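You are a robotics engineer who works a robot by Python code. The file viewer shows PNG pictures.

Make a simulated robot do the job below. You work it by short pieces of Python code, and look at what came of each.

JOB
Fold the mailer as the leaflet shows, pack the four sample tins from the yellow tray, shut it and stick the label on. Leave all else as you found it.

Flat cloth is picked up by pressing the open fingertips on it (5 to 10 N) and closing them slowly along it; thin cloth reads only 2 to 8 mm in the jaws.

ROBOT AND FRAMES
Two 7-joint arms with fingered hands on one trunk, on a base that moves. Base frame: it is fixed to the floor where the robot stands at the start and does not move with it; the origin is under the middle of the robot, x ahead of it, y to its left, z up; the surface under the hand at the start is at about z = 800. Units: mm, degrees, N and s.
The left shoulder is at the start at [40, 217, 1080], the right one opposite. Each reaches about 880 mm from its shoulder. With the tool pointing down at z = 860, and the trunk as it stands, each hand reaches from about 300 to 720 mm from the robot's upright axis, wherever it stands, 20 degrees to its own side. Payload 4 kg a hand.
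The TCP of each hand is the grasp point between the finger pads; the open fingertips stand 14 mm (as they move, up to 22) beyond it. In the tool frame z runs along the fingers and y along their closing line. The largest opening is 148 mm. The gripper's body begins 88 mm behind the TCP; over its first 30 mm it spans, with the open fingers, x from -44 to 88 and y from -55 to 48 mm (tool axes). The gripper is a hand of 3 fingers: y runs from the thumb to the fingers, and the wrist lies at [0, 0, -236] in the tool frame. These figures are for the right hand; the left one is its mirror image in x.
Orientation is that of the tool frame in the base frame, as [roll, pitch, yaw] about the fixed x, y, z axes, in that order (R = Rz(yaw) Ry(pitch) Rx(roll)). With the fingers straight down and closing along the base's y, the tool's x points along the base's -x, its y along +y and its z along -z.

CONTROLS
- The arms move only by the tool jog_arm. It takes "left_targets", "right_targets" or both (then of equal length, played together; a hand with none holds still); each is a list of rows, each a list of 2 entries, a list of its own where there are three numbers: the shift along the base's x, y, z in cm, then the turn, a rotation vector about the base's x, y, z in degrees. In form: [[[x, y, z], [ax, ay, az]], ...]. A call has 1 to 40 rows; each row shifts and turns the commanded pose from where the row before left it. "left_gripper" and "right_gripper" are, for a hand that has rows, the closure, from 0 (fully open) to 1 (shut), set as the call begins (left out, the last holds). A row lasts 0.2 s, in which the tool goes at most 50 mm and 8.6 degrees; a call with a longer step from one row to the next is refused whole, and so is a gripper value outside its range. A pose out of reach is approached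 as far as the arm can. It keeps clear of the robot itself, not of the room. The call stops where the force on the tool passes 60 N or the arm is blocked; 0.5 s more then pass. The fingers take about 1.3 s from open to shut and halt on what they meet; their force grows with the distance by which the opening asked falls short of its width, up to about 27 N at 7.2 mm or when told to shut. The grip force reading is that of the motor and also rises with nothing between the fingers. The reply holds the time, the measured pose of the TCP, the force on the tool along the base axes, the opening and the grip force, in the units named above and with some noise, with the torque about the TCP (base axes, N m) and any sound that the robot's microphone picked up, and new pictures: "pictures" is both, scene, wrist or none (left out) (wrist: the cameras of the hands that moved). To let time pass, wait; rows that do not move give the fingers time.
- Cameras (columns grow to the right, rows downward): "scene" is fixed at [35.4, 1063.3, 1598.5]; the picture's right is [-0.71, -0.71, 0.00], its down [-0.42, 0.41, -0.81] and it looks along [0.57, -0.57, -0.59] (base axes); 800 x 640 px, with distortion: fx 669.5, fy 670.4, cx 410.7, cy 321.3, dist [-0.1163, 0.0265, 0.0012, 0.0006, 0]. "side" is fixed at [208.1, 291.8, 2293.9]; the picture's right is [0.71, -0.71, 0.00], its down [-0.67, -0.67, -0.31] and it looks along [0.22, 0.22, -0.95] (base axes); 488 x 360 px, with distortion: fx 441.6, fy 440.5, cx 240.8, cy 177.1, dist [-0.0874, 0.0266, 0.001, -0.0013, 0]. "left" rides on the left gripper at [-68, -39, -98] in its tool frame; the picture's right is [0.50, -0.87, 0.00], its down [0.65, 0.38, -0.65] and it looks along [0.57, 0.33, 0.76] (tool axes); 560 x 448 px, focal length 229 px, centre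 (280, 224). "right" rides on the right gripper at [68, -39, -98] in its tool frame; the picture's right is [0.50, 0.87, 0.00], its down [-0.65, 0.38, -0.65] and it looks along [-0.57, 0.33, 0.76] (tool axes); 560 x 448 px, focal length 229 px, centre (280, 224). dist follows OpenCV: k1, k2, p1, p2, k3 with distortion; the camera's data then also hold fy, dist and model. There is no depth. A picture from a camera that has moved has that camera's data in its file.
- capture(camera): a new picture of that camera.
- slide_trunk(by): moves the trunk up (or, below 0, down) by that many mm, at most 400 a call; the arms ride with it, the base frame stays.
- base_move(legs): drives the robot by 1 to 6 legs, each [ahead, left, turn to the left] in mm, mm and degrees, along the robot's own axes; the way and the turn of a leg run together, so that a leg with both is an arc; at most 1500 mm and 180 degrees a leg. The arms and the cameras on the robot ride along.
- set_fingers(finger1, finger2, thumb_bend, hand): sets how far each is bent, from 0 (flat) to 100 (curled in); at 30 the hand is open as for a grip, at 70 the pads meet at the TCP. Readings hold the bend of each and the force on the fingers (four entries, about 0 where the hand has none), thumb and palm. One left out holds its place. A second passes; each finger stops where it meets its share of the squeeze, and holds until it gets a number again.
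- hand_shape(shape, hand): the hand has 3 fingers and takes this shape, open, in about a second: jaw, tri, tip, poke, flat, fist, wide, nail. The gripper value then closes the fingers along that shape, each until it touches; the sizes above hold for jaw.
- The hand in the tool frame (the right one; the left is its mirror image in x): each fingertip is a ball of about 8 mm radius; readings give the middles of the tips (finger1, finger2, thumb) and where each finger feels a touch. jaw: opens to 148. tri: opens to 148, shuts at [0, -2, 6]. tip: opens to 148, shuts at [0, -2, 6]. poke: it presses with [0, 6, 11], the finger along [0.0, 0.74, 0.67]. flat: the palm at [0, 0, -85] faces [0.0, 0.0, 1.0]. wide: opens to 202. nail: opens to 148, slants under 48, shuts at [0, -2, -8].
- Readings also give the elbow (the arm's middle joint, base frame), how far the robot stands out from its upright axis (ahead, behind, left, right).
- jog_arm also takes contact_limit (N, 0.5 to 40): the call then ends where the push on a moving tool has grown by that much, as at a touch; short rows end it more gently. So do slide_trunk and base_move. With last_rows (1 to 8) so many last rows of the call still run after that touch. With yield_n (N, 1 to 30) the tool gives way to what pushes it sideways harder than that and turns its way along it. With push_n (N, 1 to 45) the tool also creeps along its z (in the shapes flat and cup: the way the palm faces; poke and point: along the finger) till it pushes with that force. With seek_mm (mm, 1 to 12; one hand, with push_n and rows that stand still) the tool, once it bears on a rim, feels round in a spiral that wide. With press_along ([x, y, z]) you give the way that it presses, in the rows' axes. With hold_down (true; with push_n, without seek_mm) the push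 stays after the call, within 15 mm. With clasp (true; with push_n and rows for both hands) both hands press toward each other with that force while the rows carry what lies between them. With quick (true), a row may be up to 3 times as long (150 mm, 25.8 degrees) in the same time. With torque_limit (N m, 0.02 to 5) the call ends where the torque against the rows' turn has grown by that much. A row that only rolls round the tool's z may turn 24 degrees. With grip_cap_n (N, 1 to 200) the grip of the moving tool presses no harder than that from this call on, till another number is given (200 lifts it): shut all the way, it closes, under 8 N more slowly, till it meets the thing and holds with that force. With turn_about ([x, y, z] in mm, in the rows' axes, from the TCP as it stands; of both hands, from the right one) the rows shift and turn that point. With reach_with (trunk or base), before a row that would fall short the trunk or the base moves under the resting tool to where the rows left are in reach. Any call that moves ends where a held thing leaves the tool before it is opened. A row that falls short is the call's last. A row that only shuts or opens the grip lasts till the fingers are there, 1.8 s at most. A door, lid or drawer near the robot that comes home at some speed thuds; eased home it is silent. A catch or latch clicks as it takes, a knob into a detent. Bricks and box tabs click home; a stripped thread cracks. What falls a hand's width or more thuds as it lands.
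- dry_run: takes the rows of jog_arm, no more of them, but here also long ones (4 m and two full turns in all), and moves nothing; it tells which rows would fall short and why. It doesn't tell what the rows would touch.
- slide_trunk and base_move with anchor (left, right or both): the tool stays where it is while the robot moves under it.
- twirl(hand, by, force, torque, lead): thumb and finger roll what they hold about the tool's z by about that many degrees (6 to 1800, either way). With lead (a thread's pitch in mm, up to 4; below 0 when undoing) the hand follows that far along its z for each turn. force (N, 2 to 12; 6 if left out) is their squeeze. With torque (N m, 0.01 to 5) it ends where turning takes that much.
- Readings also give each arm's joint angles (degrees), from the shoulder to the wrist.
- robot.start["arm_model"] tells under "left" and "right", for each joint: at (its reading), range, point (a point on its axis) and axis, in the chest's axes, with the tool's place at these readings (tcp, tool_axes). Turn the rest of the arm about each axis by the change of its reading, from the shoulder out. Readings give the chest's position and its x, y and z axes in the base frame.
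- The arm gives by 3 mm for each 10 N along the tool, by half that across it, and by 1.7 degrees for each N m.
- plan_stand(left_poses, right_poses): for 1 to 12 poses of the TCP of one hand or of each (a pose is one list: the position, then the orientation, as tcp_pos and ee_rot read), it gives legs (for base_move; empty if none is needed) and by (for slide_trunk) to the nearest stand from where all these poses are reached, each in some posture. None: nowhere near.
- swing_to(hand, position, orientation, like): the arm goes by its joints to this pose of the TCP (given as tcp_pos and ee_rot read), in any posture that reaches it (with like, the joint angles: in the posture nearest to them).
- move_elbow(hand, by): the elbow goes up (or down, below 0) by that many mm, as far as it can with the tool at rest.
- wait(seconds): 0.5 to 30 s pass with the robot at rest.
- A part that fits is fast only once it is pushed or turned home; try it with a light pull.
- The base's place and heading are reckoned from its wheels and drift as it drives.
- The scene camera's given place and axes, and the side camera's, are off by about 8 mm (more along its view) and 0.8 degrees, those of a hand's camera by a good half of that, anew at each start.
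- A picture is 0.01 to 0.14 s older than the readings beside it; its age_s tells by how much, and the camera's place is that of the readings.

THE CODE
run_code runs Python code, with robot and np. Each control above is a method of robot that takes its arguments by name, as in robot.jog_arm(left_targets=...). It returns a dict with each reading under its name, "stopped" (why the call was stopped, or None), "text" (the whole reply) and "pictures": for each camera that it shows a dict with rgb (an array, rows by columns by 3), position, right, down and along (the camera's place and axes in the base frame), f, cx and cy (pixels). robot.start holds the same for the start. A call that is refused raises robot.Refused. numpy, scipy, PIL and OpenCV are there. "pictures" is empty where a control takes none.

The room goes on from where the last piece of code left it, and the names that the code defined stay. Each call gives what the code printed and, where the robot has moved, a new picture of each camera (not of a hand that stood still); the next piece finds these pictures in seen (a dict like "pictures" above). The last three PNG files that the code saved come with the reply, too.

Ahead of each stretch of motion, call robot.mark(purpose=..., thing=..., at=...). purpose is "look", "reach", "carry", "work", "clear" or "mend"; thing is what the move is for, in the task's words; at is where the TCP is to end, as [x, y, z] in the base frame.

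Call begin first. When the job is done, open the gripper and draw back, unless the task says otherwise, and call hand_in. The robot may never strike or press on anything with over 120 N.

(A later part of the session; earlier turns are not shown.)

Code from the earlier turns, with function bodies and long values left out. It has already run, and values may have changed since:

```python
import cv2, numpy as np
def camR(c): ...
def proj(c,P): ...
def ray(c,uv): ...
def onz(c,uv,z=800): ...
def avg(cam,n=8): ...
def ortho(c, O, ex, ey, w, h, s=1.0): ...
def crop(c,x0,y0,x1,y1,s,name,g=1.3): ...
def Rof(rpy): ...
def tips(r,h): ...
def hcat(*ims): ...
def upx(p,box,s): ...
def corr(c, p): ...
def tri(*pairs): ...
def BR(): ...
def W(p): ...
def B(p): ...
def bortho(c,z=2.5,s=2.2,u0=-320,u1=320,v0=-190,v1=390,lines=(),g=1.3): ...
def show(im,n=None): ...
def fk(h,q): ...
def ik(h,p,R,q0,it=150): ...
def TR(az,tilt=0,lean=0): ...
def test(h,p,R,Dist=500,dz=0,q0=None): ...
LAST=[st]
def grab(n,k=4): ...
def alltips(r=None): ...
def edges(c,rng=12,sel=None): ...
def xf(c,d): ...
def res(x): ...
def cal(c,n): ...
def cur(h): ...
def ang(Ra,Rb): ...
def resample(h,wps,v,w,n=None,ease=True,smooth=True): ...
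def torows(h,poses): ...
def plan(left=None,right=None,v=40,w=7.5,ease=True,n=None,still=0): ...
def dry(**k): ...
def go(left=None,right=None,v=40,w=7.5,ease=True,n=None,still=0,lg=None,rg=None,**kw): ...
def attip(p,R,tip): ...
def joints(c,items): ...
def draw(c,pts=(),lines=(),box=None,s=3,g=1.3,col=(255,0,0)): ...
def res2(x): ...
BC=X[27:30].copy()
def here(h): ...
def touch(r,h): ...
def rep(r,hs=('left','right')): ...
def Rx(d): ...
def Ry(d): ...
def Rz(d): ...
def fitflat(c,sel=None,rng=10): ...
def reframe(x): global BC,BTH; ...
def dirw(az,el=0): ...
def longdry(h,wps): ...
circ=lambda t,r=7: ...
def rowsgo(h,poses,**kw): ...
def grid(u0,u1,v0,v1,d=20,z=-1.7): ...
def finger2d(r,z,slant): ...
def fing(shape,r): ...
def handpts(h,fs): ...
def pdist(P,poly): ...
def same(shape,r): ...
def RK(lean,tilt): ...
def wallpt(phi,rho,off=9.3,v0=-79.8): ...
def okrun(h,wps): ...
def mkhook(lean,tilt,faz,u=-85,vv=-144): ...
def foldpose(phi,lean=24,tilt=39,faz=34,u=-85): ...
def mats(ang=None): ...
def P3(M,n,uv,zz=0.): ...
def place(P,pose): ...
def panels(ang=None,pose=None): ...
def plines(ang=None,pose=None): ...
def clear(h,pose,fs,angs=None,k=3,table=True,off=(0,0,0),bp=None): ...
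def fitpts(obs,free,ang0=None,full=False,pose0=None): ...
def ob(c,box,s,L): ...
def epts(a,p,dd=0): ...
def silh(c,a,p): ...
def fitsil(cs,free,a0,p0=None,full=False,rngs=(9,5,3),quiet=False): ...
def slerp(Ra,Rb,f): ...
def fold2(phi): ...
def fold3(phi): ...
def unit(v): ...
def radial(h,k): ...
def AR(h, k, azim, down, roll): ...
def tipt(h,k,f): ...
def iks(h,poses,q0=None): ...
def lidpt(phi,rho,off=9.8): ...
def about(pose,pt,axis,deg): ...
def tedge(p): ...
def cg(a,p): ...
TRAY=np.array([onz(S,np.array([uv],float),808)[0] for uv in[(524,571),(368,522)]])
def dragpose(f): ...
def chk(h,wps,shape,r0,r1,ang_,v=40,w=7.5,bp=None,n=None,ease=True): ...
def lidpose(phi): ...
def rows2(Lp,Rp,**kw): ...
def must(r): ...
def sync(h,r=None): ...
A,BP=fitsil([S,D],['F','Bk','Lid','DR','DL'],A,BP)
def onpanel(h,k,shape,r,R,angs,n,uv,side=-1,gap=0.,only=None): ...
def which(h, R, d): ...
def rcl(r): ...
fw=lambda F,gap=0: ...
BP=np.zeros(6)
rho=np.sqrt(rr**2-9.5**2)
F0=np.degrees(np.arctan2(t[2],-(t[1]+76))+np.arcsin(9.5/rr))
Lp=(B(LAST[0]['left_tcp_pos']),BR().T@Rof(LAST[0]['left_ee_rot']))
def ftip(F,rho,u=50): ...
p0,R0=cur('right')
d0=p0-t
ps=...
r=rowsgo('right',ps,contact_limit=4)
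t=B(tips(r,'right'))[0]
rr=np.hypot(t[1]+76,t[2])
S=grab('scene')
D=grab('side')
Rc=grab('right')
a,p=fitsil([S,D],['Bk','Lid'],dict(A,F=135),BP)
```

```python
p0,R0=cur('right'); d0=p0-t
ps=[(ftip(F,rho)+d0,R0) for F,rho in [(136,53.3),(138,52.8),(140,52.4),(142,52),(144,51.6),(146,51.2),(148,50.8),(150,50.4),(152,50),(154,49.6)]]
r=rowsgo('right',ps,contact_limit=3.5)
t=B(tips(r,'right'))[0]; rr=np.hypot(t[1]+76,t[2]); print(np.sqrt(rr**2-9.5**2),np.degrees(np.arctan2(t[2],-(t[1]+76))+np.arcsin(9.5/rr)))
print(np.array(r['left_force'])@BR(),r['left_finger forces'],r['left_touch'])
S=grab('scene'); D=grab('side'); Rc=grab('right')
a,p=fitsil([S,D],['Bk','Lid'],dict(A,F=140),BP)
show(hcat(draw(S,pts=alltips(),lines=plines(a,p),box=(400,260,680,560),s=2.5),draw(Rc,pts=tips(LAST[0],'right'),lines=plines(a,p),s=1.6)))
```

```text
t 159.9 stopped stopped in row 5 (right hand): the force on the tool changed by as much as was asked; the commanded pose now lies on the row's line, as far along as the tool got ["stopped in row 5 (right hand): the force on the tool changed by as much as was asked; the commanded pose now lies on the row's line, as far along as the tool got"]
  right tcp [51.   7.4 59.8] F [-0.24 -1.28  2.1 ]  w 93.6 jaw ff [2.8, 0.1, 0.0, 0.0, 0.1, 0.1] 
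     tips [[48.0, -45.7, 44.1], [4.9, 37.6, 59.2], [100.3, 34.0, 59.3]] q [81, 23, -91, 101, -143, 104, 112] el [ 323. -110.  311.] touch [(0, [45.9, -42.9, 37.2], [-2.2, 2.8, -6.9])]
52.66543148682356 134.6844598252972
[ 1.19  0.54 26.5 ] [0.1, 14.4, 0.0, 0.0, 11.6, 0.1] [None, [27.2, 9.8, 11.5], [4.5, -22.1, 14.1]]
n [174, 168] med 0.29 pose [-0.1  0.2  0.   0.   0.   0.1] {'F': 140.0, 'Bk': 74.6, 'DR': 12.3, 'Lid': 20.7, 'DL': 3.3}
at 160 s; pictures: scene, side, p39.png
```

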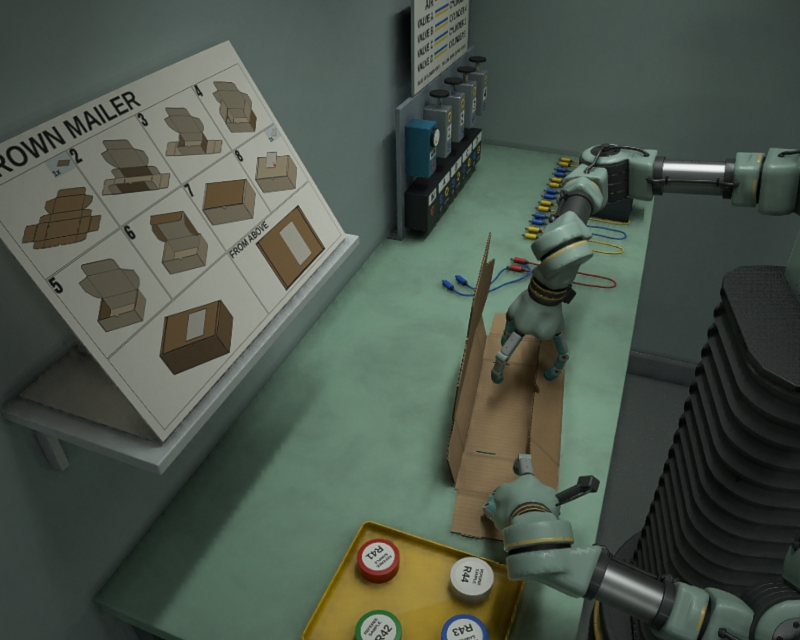

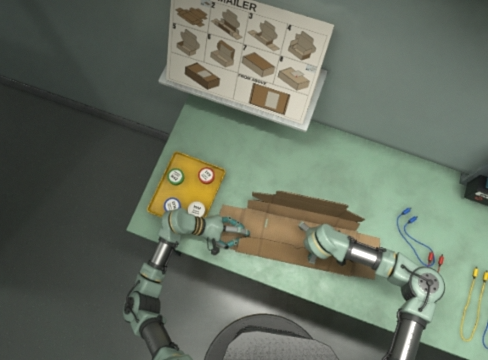

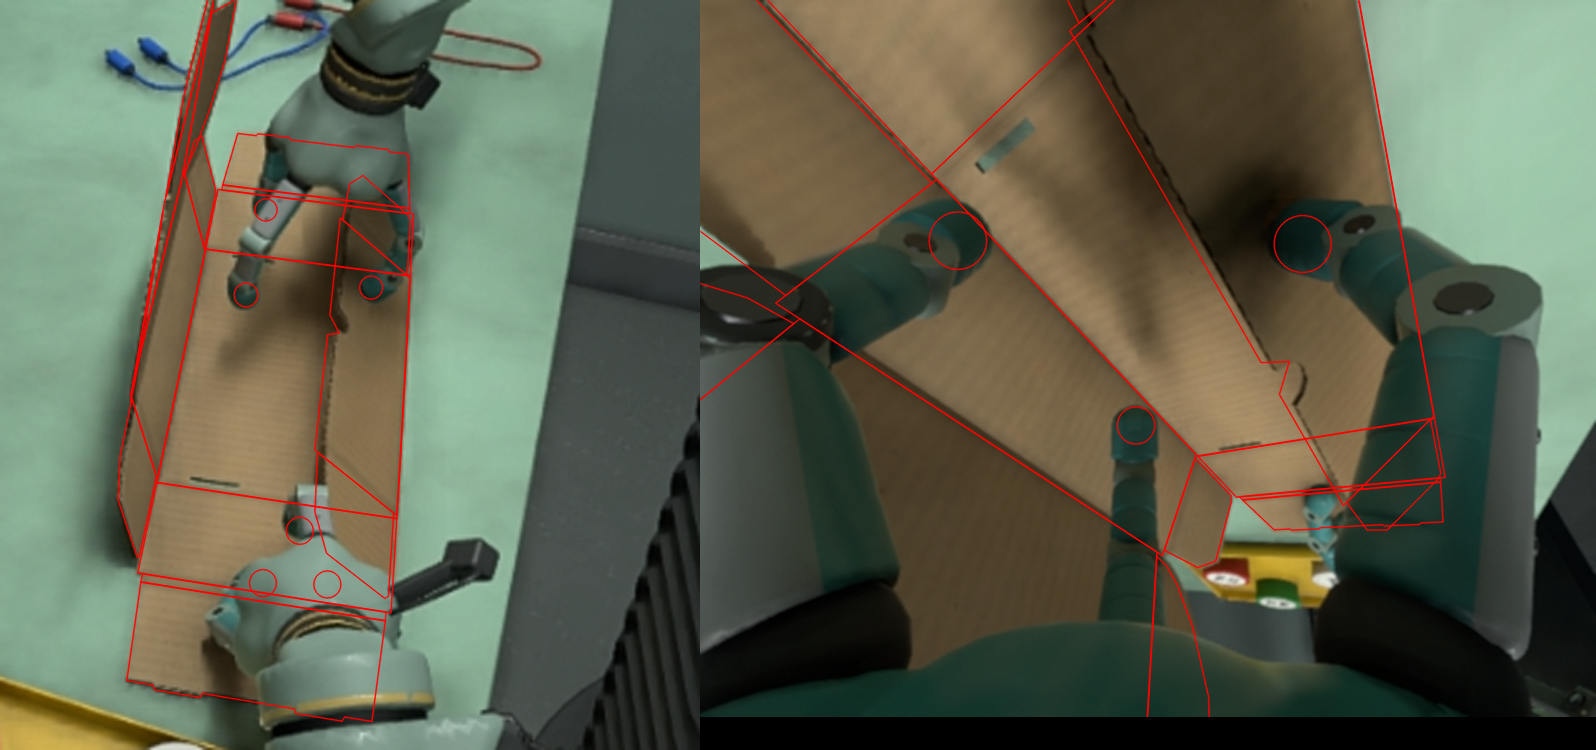

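```python
RP=TR(210,16,90); T55=tipt('right',0,fing('jaw',55))
R0=cur('right')[1]
wps=[attip(ftip(F,rho),slerp(R0,RP,f),T55) for F,rho,f in [(122,54,.2),(105,55,.45),(88,56,.7),(72,56,.9),(58,57,1)]]
robot.mark(purpose='reach',thing='front wall of the mailer (to hold it)',at=W(wps[-1][0]).tolist())
must(go(right=wps,v=22))
S=grab('scene'); D=grab('side'); Rc=grab('right')
A,BP=fitsil([S,D],['F','Bk','Lid'],dict(A,F=70),BP)
show(hcat(draw(S,pts=alltips(),lines=plines(A,BP),box=(400,260,680,560),s=2.5),draw(Rc,pts=tips(LAST[0],'right'),lines=plines(A,BP),s=1.6)))
```

```text
t 161.4 stopped None []
  right tcp [ 51.4 -64.5  61.1] F [ 0.25  0.2  -0.3 ]  w 93.8 jaw ff [0.1, 0.1, 0.1, 0.0, 0.0, 0.1] 
     tips [[50.3, -115.1, 39.6], [4.3, -36.0, 63.0], [99.8, -36.4, 63.7]] q [81, 24, -95, 120, -154, 110, 126] el [ 325. -115.  308.] touch None
n [190, 124] med 0.31 pose [-0.5 -0.3  0.   0.   0.   0.1] {'F': 73.4, 'Bk': 74.4, 'DR': 12.3, 'Lid': 20.9, 'DL': 3.3}
at 161 s; pictures: scene, right, side, p40.png
```

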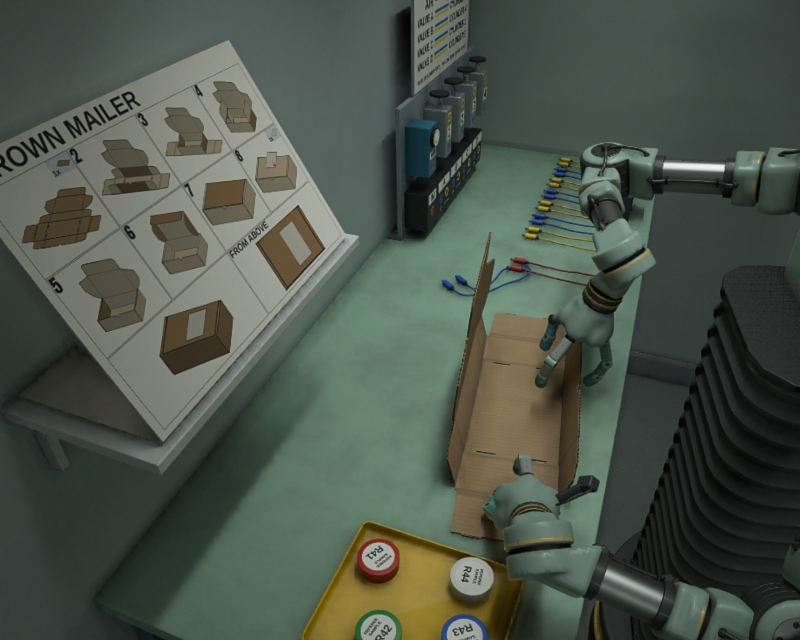

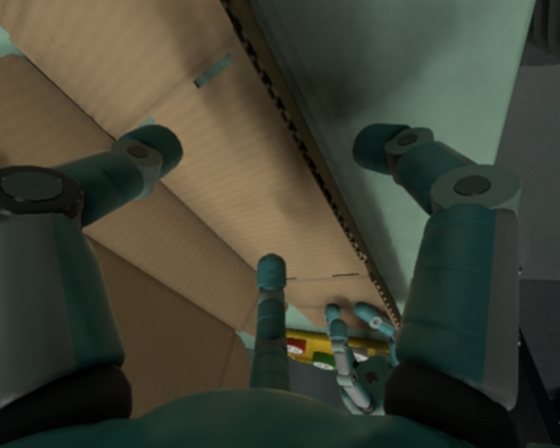

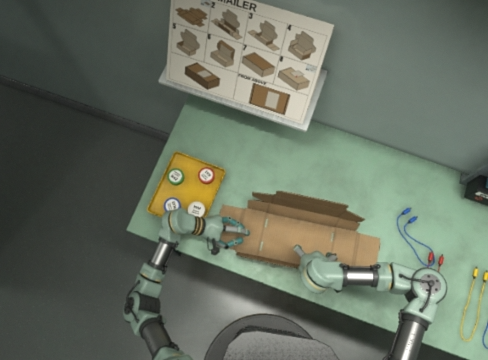

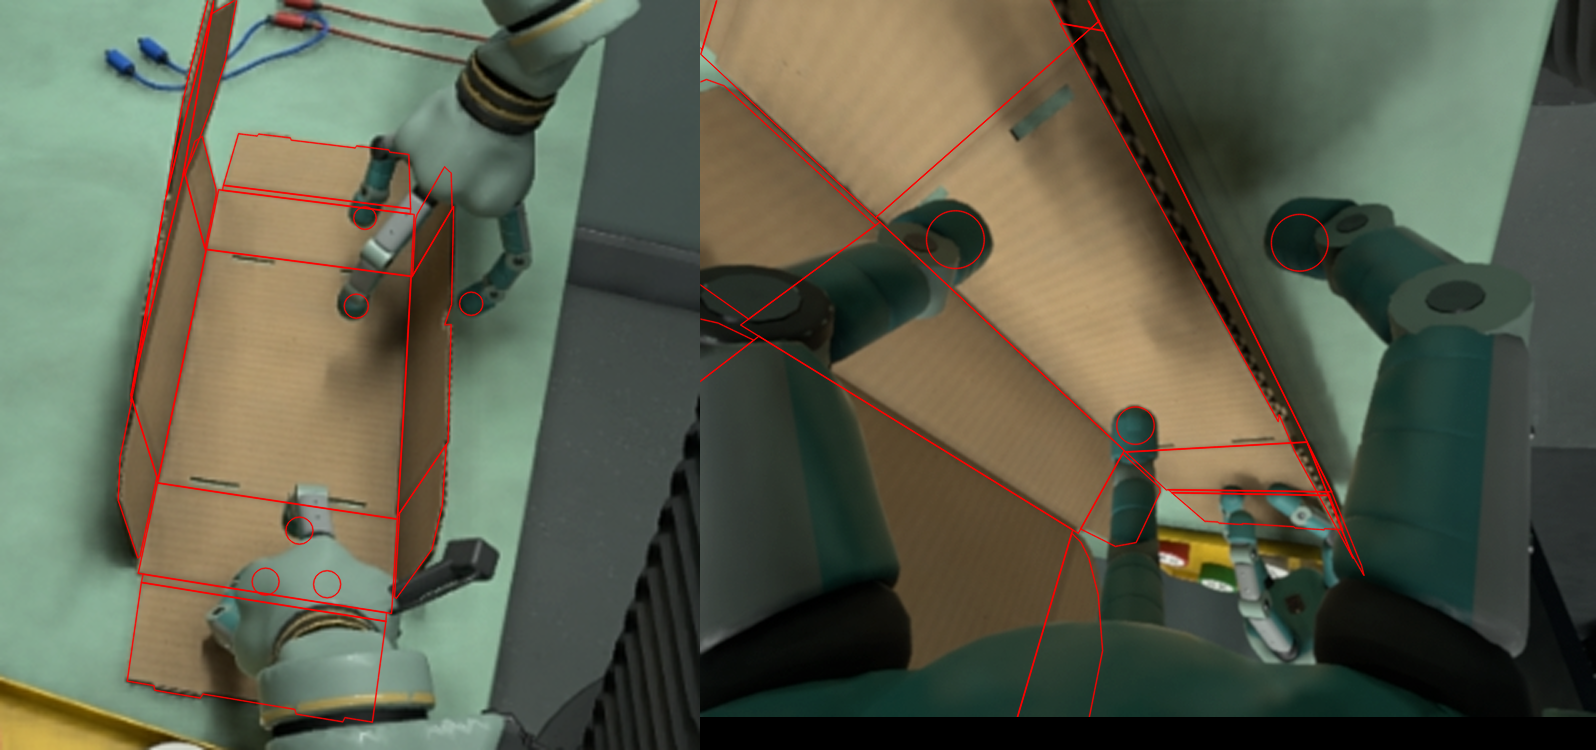

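```python
reframe([BP[0],BP[1],BP[5]]); BP=np.zeros(6)
def pinchF(R,F,u,rho): 
    M=mats(dict(F=F)); return (P3(M,'F',(u,-76-rho))[0]+M['F'][:3,2]*3.2-6*R[:,2],R)
pp=pinchF(RP,74,50,54); print(pp[0],cur('right')[0])
robot.mark(purpose='reach',thing='front wall of the mailer (to hold it)',at=W(pp[0]).tolist())
must(go(right=[pp],n=4,still=3,ease=False,rg=1.0,grip_cap_n=22))
robot.mark(purpose='work',thing='hold the mailer down by its front wall',at=W(pp[0]).tolist())
must(go(right=here('right'),n=5,push_n=14,hold_down=True))
S=grab('scene'); D=grab('side'); Rc=grab('right')
A,BP=fitsil([S,D],['F','Bk','Lid'],A,BP)
show(hcat(draw(S,pts=alltips(),lines=plines(A,BP),box=(400,260,680,560),s=2.5),draw(Rc,pts=tips(LAST[0],'right'),lines=plines(A,BP),s=1.6)))
```

```text
[ 50.25 -89.92  58.82] [ 50.37 -62.79  64.23]
t 163.4 stopped None []
  right tcp [ 52.7 -91.8  56.9] F [-0.24  0.27 -0.06] mean w 42.1 jaw ff [0.0, 0.0, 0.0, 0.0, 0.0, 0.1] 
     tips [[51.9, -118.3, 43.1], [26.0, -74.7, 55.2], [77.0, -76.7, 55.3]] q [82, 24, -98, 125, -154, 110, 132] el [ 325. -110.  314.] touch None
t 165.1 stopped None []
  right tcp [ 51.6 -84.3  34.6] F [ 0.37 -0.18  0.47] mean w 0.0 jaw ff [1.3, 0.0, 0.0, 0.1, 2.6, 0.1] 
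     tips [[51.5, -94.7, 22.9], [43.4, -78.1, 29.4], [57.2, -80.5, 28.1]] q [80, 24, -100, 123, -156, 108, 132] el [ 326. -111.  298.] touch [(0, [51.3, -88.0, 26.4], [-0.2, 6.7, 3.5]), (2, [54.2, -83.2, 28.0], [-2.9, -2.7, -0.1])]
n [184, 126] med 0.26 pose [ 0.3  0.   0.   0.   0.  -0. ] {'F': 69.7, 'Bk': 74.4, 'DR': 12.3, 'Lid': 20.9, 'DL': 3.3}
at 165 s; pictures: scene, right, side, p41.png
```

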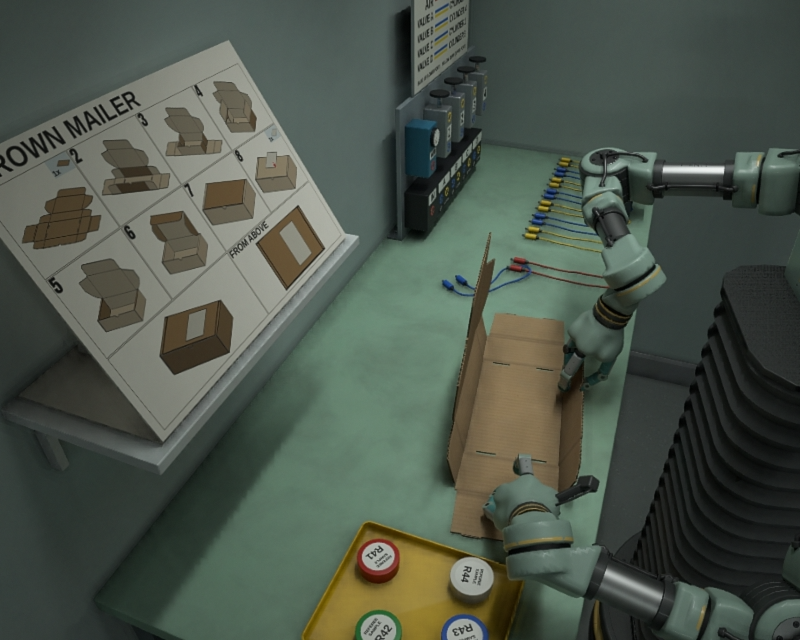

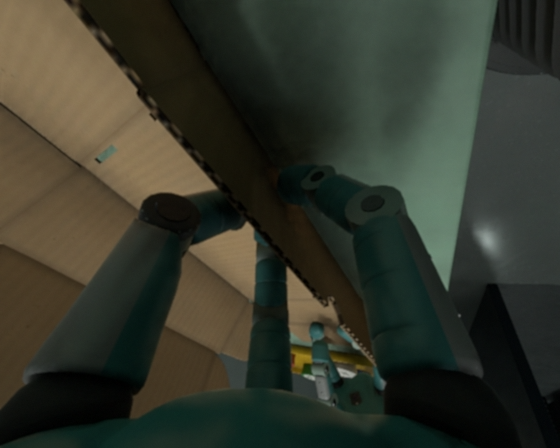

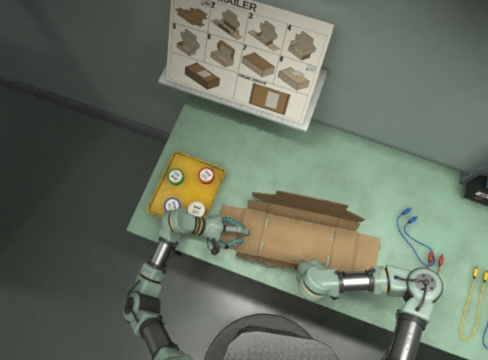

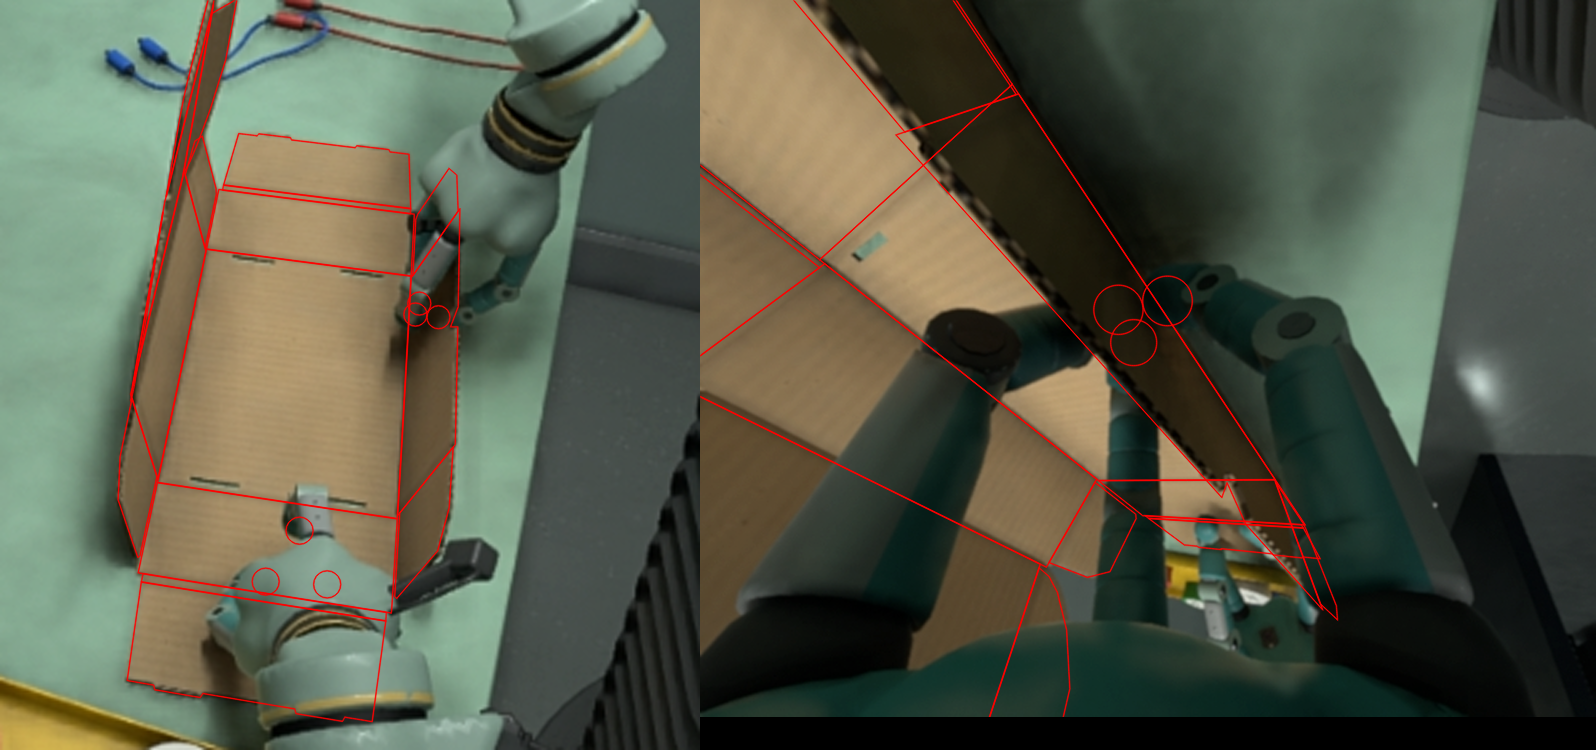

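```python
must(go(right=here('right'),n=6,push_n=13,hold_down=True))
print(LAST[0]['text'])
```

```text
t 166.6 stopped None []
  right tcp [ 52.6 -83.7  32.8] F [ 2.48 -3.04  8.92] mean w 0.0 jaw ff [22.7, 0.0, 0.1, 0.1, 0.0, 0.1] 
     tips [[51.9, -92.4, 24.7], [47.3, -80.1, 29.2], [56.7, -80.2, 27.6]] q [79, 24, -100, 122, -156, 107, 132] el [ 325. -114.  298.] touch [(0, [51.7, -89.1, 26.3], [-0.2, 3.2, 1.6])]
clock: 166.6
left_tcp_pos: [376.0, 500.3, 824.6]
left_ee_rot: [140.2, 46.5, 83.2]
left_force: [-0.8, 0.6, 26.0]
left_mean force: [0.74, 1.69, 25.18]
left_still pressing with: 26
left_wrist_torque: [0.05, -0.07, 0.11]
left_grip_width: 28.3
left_finger_force: 0.0
left_shape: jaw
left_bend: [62.0, 62.0, 62.0]
left_finger forces: [0.0, 12.7, 0.0, 0.0, 12.6, 0.0]
left_fingertips: [[-18.3, 10.7, 7.0], [18.5, 10.4, 5.8], [-0.3, -21.0, 5.3]]
left_touch: [-, [27.3, 9.7, 11.0], [5.1, -21.7, 14.4]]
left_joint angles: [30.9, 36.7, -25.1, 83.1, -109.8, 93.3, 140.0]
left_elbow: [-8.7, 526.0, 927.5]
right_tcp_pos: [455.3, 260.3, 834.8]
right_ee_rot: [-171.3, 14.5, -116.1]
right_force: [-2.2, -4.5, 11.3]
right_mean force: [-1.18, -3.74, 8.92]
right_still pressing with: 13
right_wrist_torque: [-0.02, 0.0, 0.0]
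right_grip_width: 0.0
right_finger_force: 21.9
right_shape: jaw
right_bend: [69.0, 71.0, 70.0]
right_finger forces: [22.7, 0.0, 0.1, 0.1, 0.0, 0.1]
right_fingertips: [[8.9, 5.9, 5.2], [-4.7, 3.4, 4.4], [0.4, -4.5, 6.0]]
right_touch: [[5.7, 4.3, 4.6], -, -]
right_joint angles: [79.1, 23.6, -99.6, 122.3, -156.4, 107.2, 131.6]
right_elbow: [579.4, 15.6, 1100.0]
right joints allow a turn about the tool's z of: [50.0, -350.0]
trunk travel left (down, up): [-340.0, 166.0]
robot x, y, heading: [73.2, 50.7, 37.2]
stands out: [564.0, 276.0, 501.0, 398.0]
chest position: [75.3, 55.6, 1168.4]
chest axes: [[0.798, 0.6026, -0.0002], [-0.6026, 0.798, 0.0001], [0.0002, 0.0, 1.0]]
at 167 s; pictures: scene, side
```

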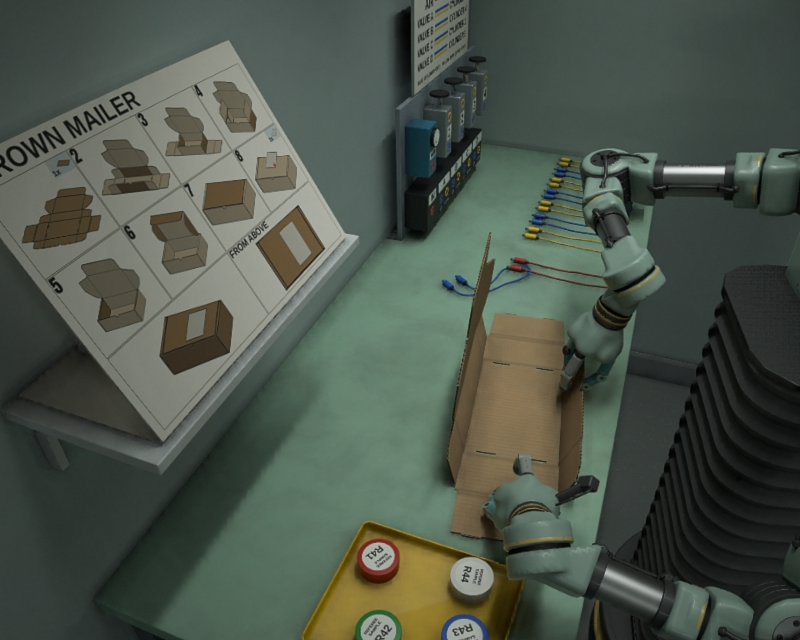

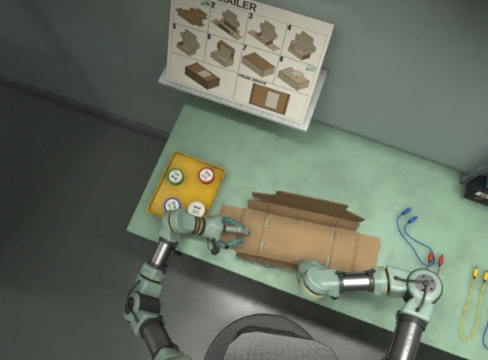

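```python
S=grab('scene'); D=grab('side'); Rc=grab('right'); Lc=grab('left')
A,BP=fitsil([S,D],['F','Bk','Lid'],A,BP)
show(hcat(draw(Rc,pts=tips(LAST[0],'right'),lines=plines(A,BP),box=(160,100,460,340),s=3,g=2),draw(Lc,pts=alltips(),lines=plines(A,BP),s=1.6)))
RE_=AR('left',2,0,16,60)
def earpose(h,R,shape,r,u,z,v=0):
    f=fing(shape,r); ks=np.argsort([(R@radial(h,k))[2] for k in range(3)])[:2]
    return attip([u,v,z],R,(tipt(h,ks[0],f)+tipt(h,ks[1],f))/2)
e0=earpose('left',RE_,'wide',109,-215,24); e1=earpose('left',RE_,'wide',109,-174,15)
e2=earpose('left',RE_,'wide',48,-155,42); e3=earpose('left',RE_,'wide',48,-86,44)
print([e[0].round() for e in (e0,e1,e2,e3)], cur('left')[0])
print(okrun('left',[e0,e1,e2,e3]), iks('left',[e0,e1,e2,e3]))
for e,sh,r_,a in [(e0,'jaw',82,A),(e0,'wide',109,A),(e1,'wide',109,A),(e2,'wide',48,dict(A,FL=58,BL=58)),(e3,'wide',48,dict(A,FL=133,BL=133))]: print(clear('left',e,same(sh,r_),a,k=4))
chk('left',[e0],'jaw',22,82,A,v=25)
print(B(TRAY).round())
```

```text
n [182, 128] med 0.28 pose [ 0.3  0.   0.   0.   0.  -0. ] {'F': 69.3, 'Bk': 74.4, 'DR': 12.3, 'Lid': 20.9, 'DL': 3.3}
[array([-188.,   -0.,   73.]), array([-147.,   -0.,   64.]), array([-154.,   -0.,   67.]), array([-85.,  -0.,  69.])] [-189.92  -19.33   21.58]
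OK [([41, 33, -29, 62, -98, 108, 118], 0, [-403, -279, 149]), ([39, 30, -28, 66, -99, 103, 123], 0, [-384, -279, 133]), ([39, 30, -28, 66, -99, 104, 123], 0, [-388, -279, 136]), ([37, 25, -28, 73, -102, 97, 133], 0, [-355, -276, 116])]
[('f1tip/BL', 4.9), ('f2tip/FL', 7.2), ('f1d/BL', 16.1), ('f2d/FL', 18.2)]
[('f2tip/table', 17.2), ('f1tip/table', 17.2), ('f2tip/FL', 17.9), ('f1tip/BL', 18.7)]
[('f1m/BL', -9.9), ('f1d/BL', -8.9), ('f2d/FL', -8.4), ('f2m/FL', -7.6)]
[('f2tip/FL', -3.4), ('f1tip/BL', -2.0), ('f2d/FL', 10.2), ('f1d/BL', 11.7)]
[('f1tip/BL', -2.2), ('f2tip/FL', -0.3), ('f1d/BL', 5.6), ('f2d/FL', 7.7)]
left 3 rows; tightest [(9.2, 0, 'f1tip/OL'), (24.7, 1, 'f1tip/OL'), (28.7, 2, 'f1tip/BL')]
[[-322.  -39.    6.]
 [-287.  188.    6.]]
at 167 s; pictures: scene, side, p42.png
```

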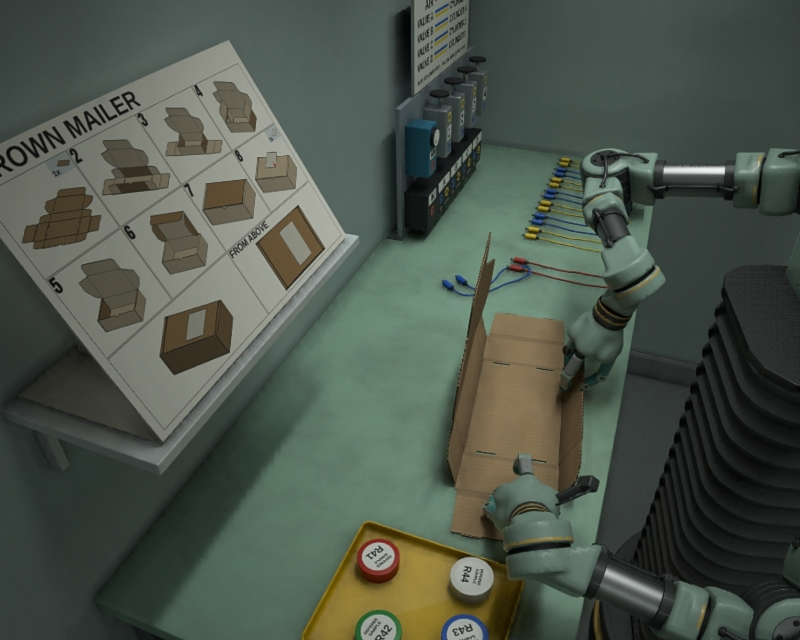

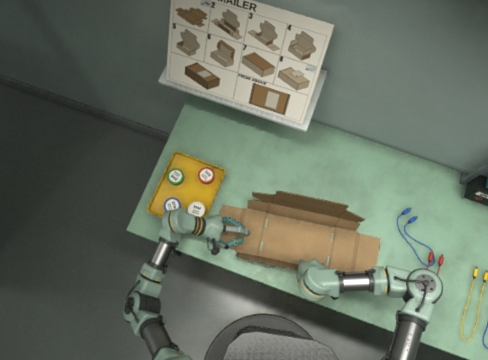

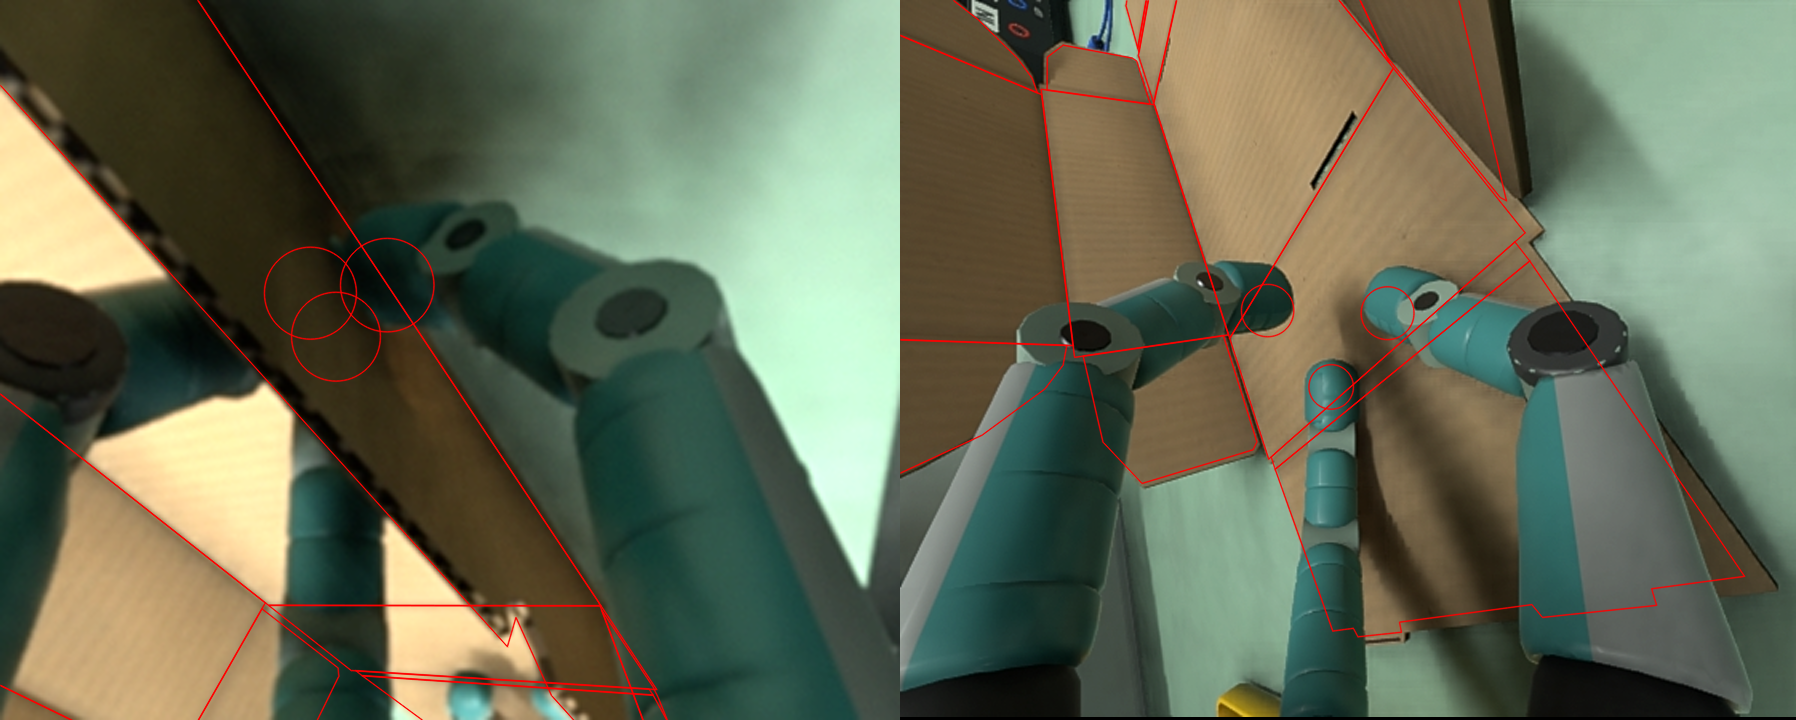

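```python
e0=earpose('left',RE_,'wide',109,-224,22,-1)
robot.mark(purpose='reach',thing='left ears of the mailer',at=W(e1[0]).tolist())
p0,R0=cur('left')
must(go(left=[(p0+[-4,2,22],slerp(R0,RE_,0.25)),e0],v=18,lg=0.0,grip_cap_n=200))
r=robot.hand_shape(shape='wide',hand='left'); rep(r); print(r['left_fingertips'])
S=grab('scene'); D=grab('side'); Lc=grab('left')
A,BP=fitsil([S,D],['F','Bk','Lid'],A,BP)
show(hcat(draw(S,pts=alltips(),lines=plines(A,BP),box=(400,340,680,620),s=2.5),draw(Lc,pts=tips(r,'left'),lines=plines(A,BP),s=1.6)))
```

```text
t 167.9 stopped None []
  left tcp [-198.4   -1.8   59.8] F [-2.22  0.26  2.  ]  w 148.0 jaw ff [0.0, 2.0, 0.0, 0.0, 0.0, 0.0] 
     tips [[-168.8, -2.8, 136.5], [-225.8, 88.8, 8.0], [-205.5, -73.7, 17.2]] q [39, 34, -28, 64, -98, 106, 118] el [-412. -290.  142.] touch [(1, [-226.7, 94.8, -1.5], [-0.9, 5.9, -9.6])]
t 168.8 stopped None []
  left tcp [-197.6   -2.1   57.6] F [-0.8  -1.03  0.1 ]  w 201.7 wide ff [0.0, 0.1, 0.0, 0.0, 0.0, 0.1] 
     tips [[-175.9, -2.1, 166.0], [-224.3, 92.5, 8.4], [-224.9, -95.6, 8.4]] q [39, 34, -28, 64, -98, 107, 118] el [-411. -285.  143.] touch None
  right tcp [ 50.9 -82.4  32.2] F [ 2.07 -2.67 12.8 ]  w 0.0 jaw ff [22.5, 0.1, 0.0, 0.1, 0.1, 0.0] 
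     tips [[50.2, -91.1, 24.1], [45.7, -78.8, 28.6], [54.4, -79.0, 27.7]] q [79, 24, -100, 123, -157, 107, 132] el [ 326. -112.  300.] touch [(0, [50.2, -87.7, 26.1], [-0.1, 3.3, 2.0])]
[[-95.2, 55.1, -10.9], [94.8, 54.5, -10.6], [0.8, -108.4, -12.3]]
n [180, 138] med 0.31 pose [-0.6  1.8  0.   0.   0.  -0.4] {'F': 68.8, 'Bk': 73.0, 'DR': 12.3, 'Lid': 21.4, 'DL': 3.3}
at 169 s; pictures: scene, left, side, p43.png
```

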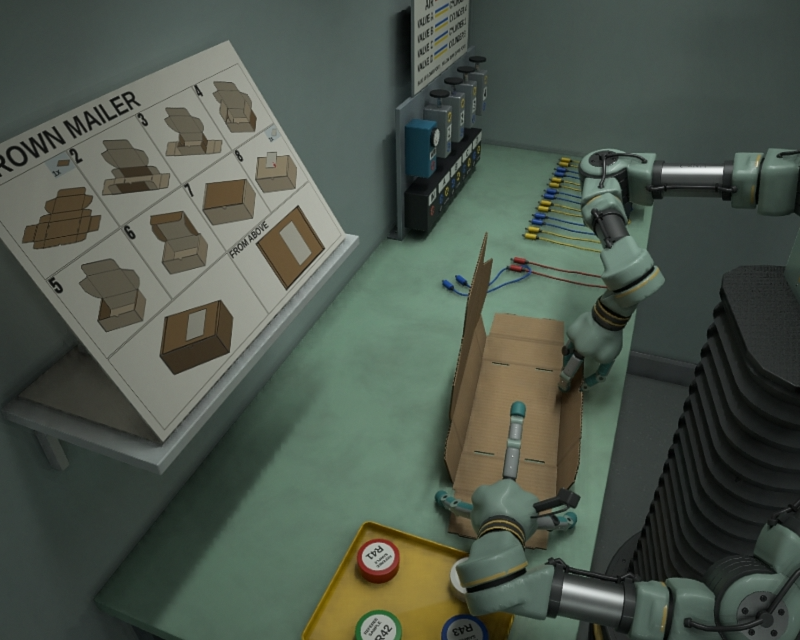

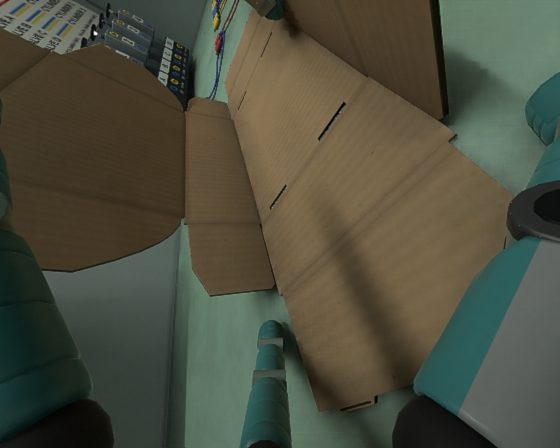

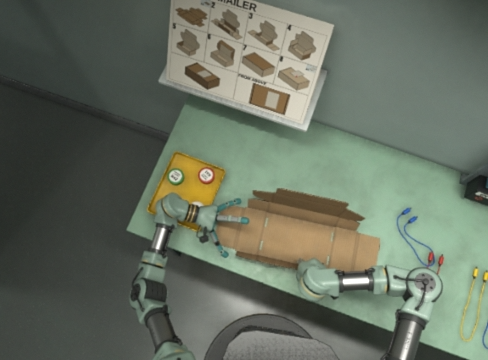

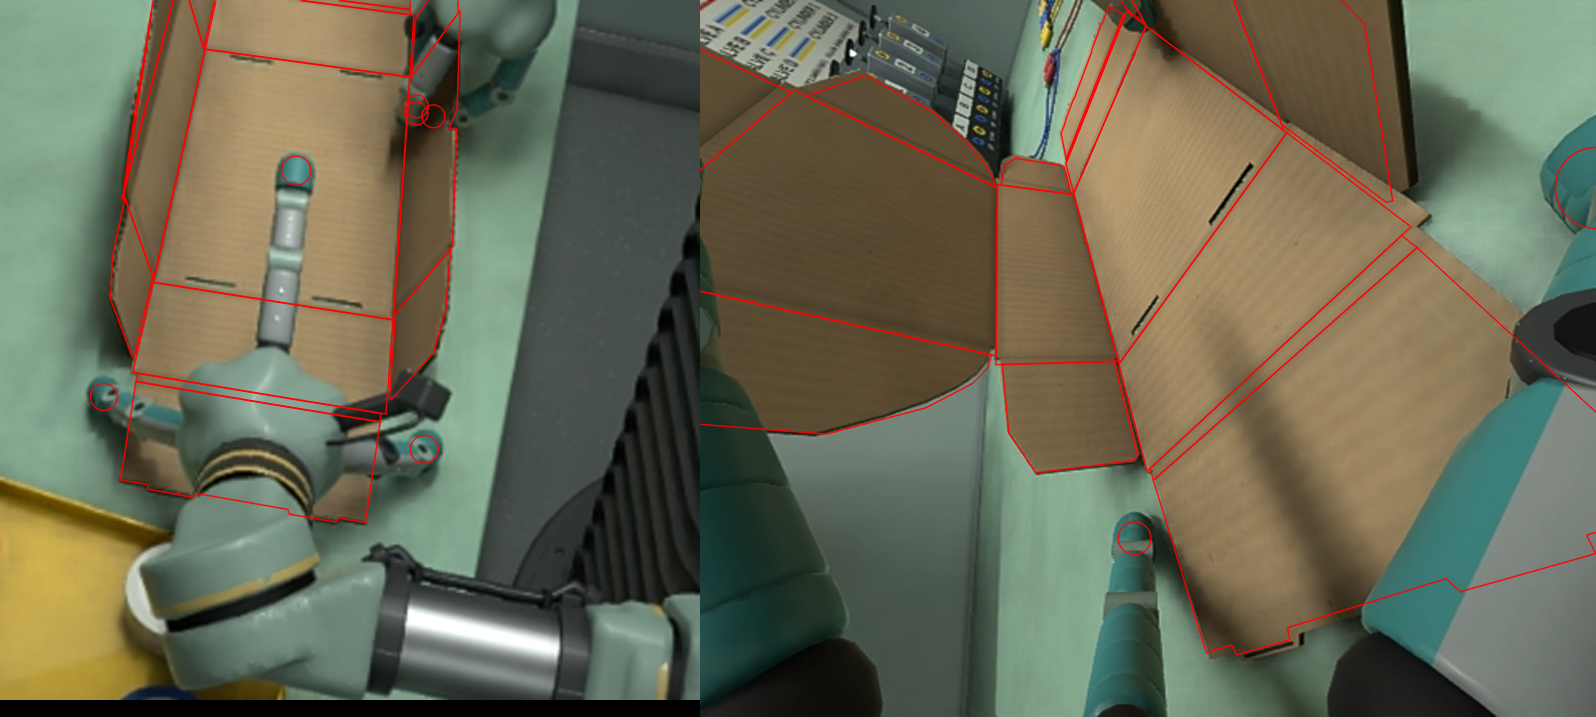

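```python
sync('left'); reframe([BP[0],BP[1],BP[5]]); BP=np.zeros(6)
print(cur('left')[0],B(tips(LAST[0],'left')).round(1))
show(hcat(draw(S,pts=alltips(),lines=plines(A,BP),box=(425,440,495,530),s=8),draw(S,pts=alltips(),lines=plines(A,BP),box=(530,440,600,540),s=8)))
for px in [(448,119),(456,136),(450,140)]:
    print(px,B(onz(Lc,px,BC[2]+1.5)).round(1),B(onz(Lc,px,BC[2]+6)).round(1))
```

```text
[-197.03   -5.37   57.58] [[-175.3   -5.2  166. ]
 [-224.4   89.     8.4]
 [-223.6  -99.1    8.4]]
(448, 119) [-189.2  -84.     1.5] [-192.4  -83.6    6. ]
(456, 136) [-198.8  -80.5    1.5] [-201.7  -80.3    6. ]
(450, 140) [-198.2  -78.1    1.5] [-201.1  -77.9    6. ]
at 169 s; pictures: p44.png
```

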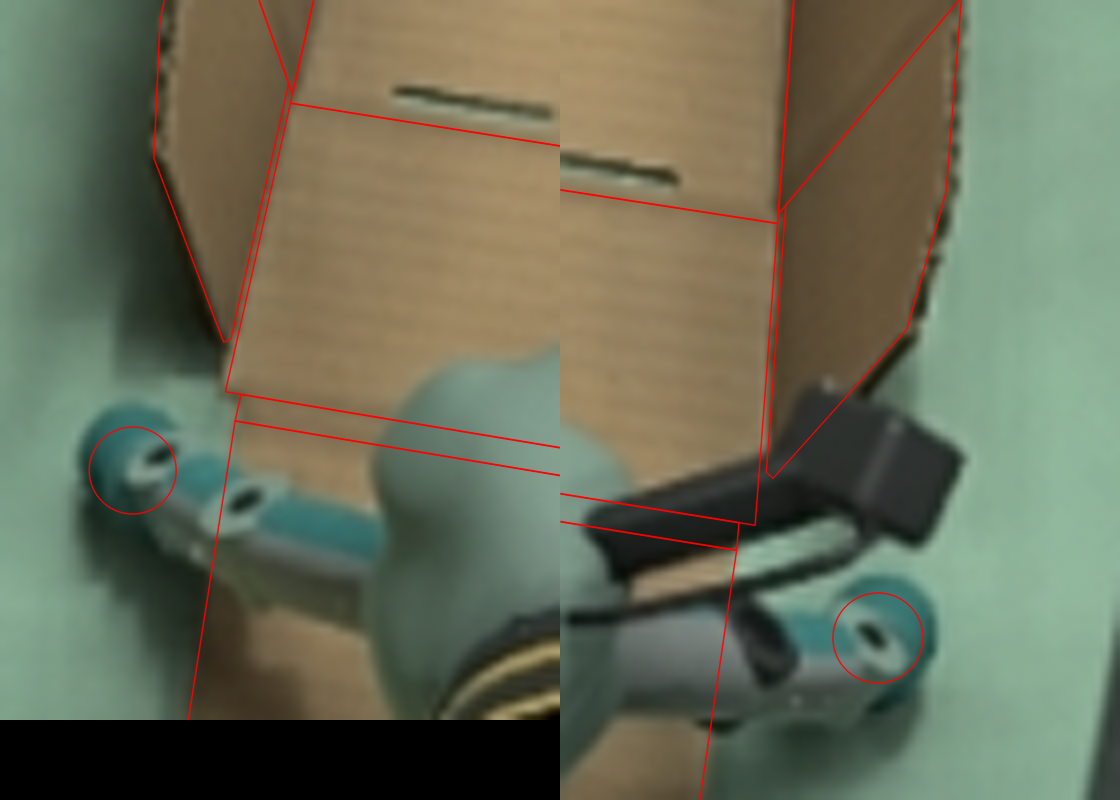

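```python
e1=earpose('left',RE_,'wide',109,-181,14,-1); e2=earpose('left',RE_,'wide',48,-152,42,-1)
must(go(left=[(cur('left')[0]+[14,4,4],RE_),e1],v=20))
robot.mark(purpose='work',thing='left ears of the mailer (fold in)',at=W(e3[0]).tolist())
must(go(left=[e2],n=5,ease=False,lg=0.604))
S=grab('scene'); D=grab('side'); Lc=grab('left')
a,p=fitsil([S,D],['F','Bk'],dict(A,FL=60,BL=60),BP)
show(hcat(draw(S,pts=alltips(),lines=plines(a,p),box=(400,340,680,620),s=2.5),draw(Lc,pts=tips(LAST[0],'left'),lines=plines(a,p),s=1.6)))
```

```text
t 170.1 stopped None []
  left tcp [-154.9   -2.    62.8] F [-2.28  0.52  0.  ]  w 201.8 wide ff [0.0, 1.3, 0.1, 0.0, 0.2, 0.0] 
     tips [[-136.6, -2.1, 171.6], [-181.6, 93.8, 13.6], [-182.8, -96.1, 13.7]] q [38, 31, -28, 67, -98, 103, 124] el [-388. -285.  133.] touch [(1, [-190.9, 80.2, 25.0], [-9.2, -13.6, 11.4])]
t 171.7 stopped None []
  left tcp [-151.    -0.6   67.5] F [-1.54 -0.55 -0.4 ]  w 172.3 wide ff [0.0, 1.6, 0.0, 0.0, 0.4, 0.1] 
     tips [[-128.2, 0.2, 123.7], [-177.9, 94.7, 17.0], [-175.0, -91.3, 20.3]] q [39, 30, -28, 68, -99, 103, 125] el [-389. -282.  132.] touch [(1, [-187.9, 80.0, 29.6], [-10.0, -14.7, 12.6]), (2, [-191.5, -79.2, 33.1], [-16.5, 12.2, 12.8])]
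n [160, 107] med 0.24 pose [ 2.3  2.8  0.   0.   0.  -1.3] {'F': 68.0, 'Bk': 72.9, 'DR': 12.3, 'Lid': 21.4, 'DL': 3.3, 'FL': 60.0, 'BL': 60.0}
at 172 s; pictures: scene, left, side, p45.png
```

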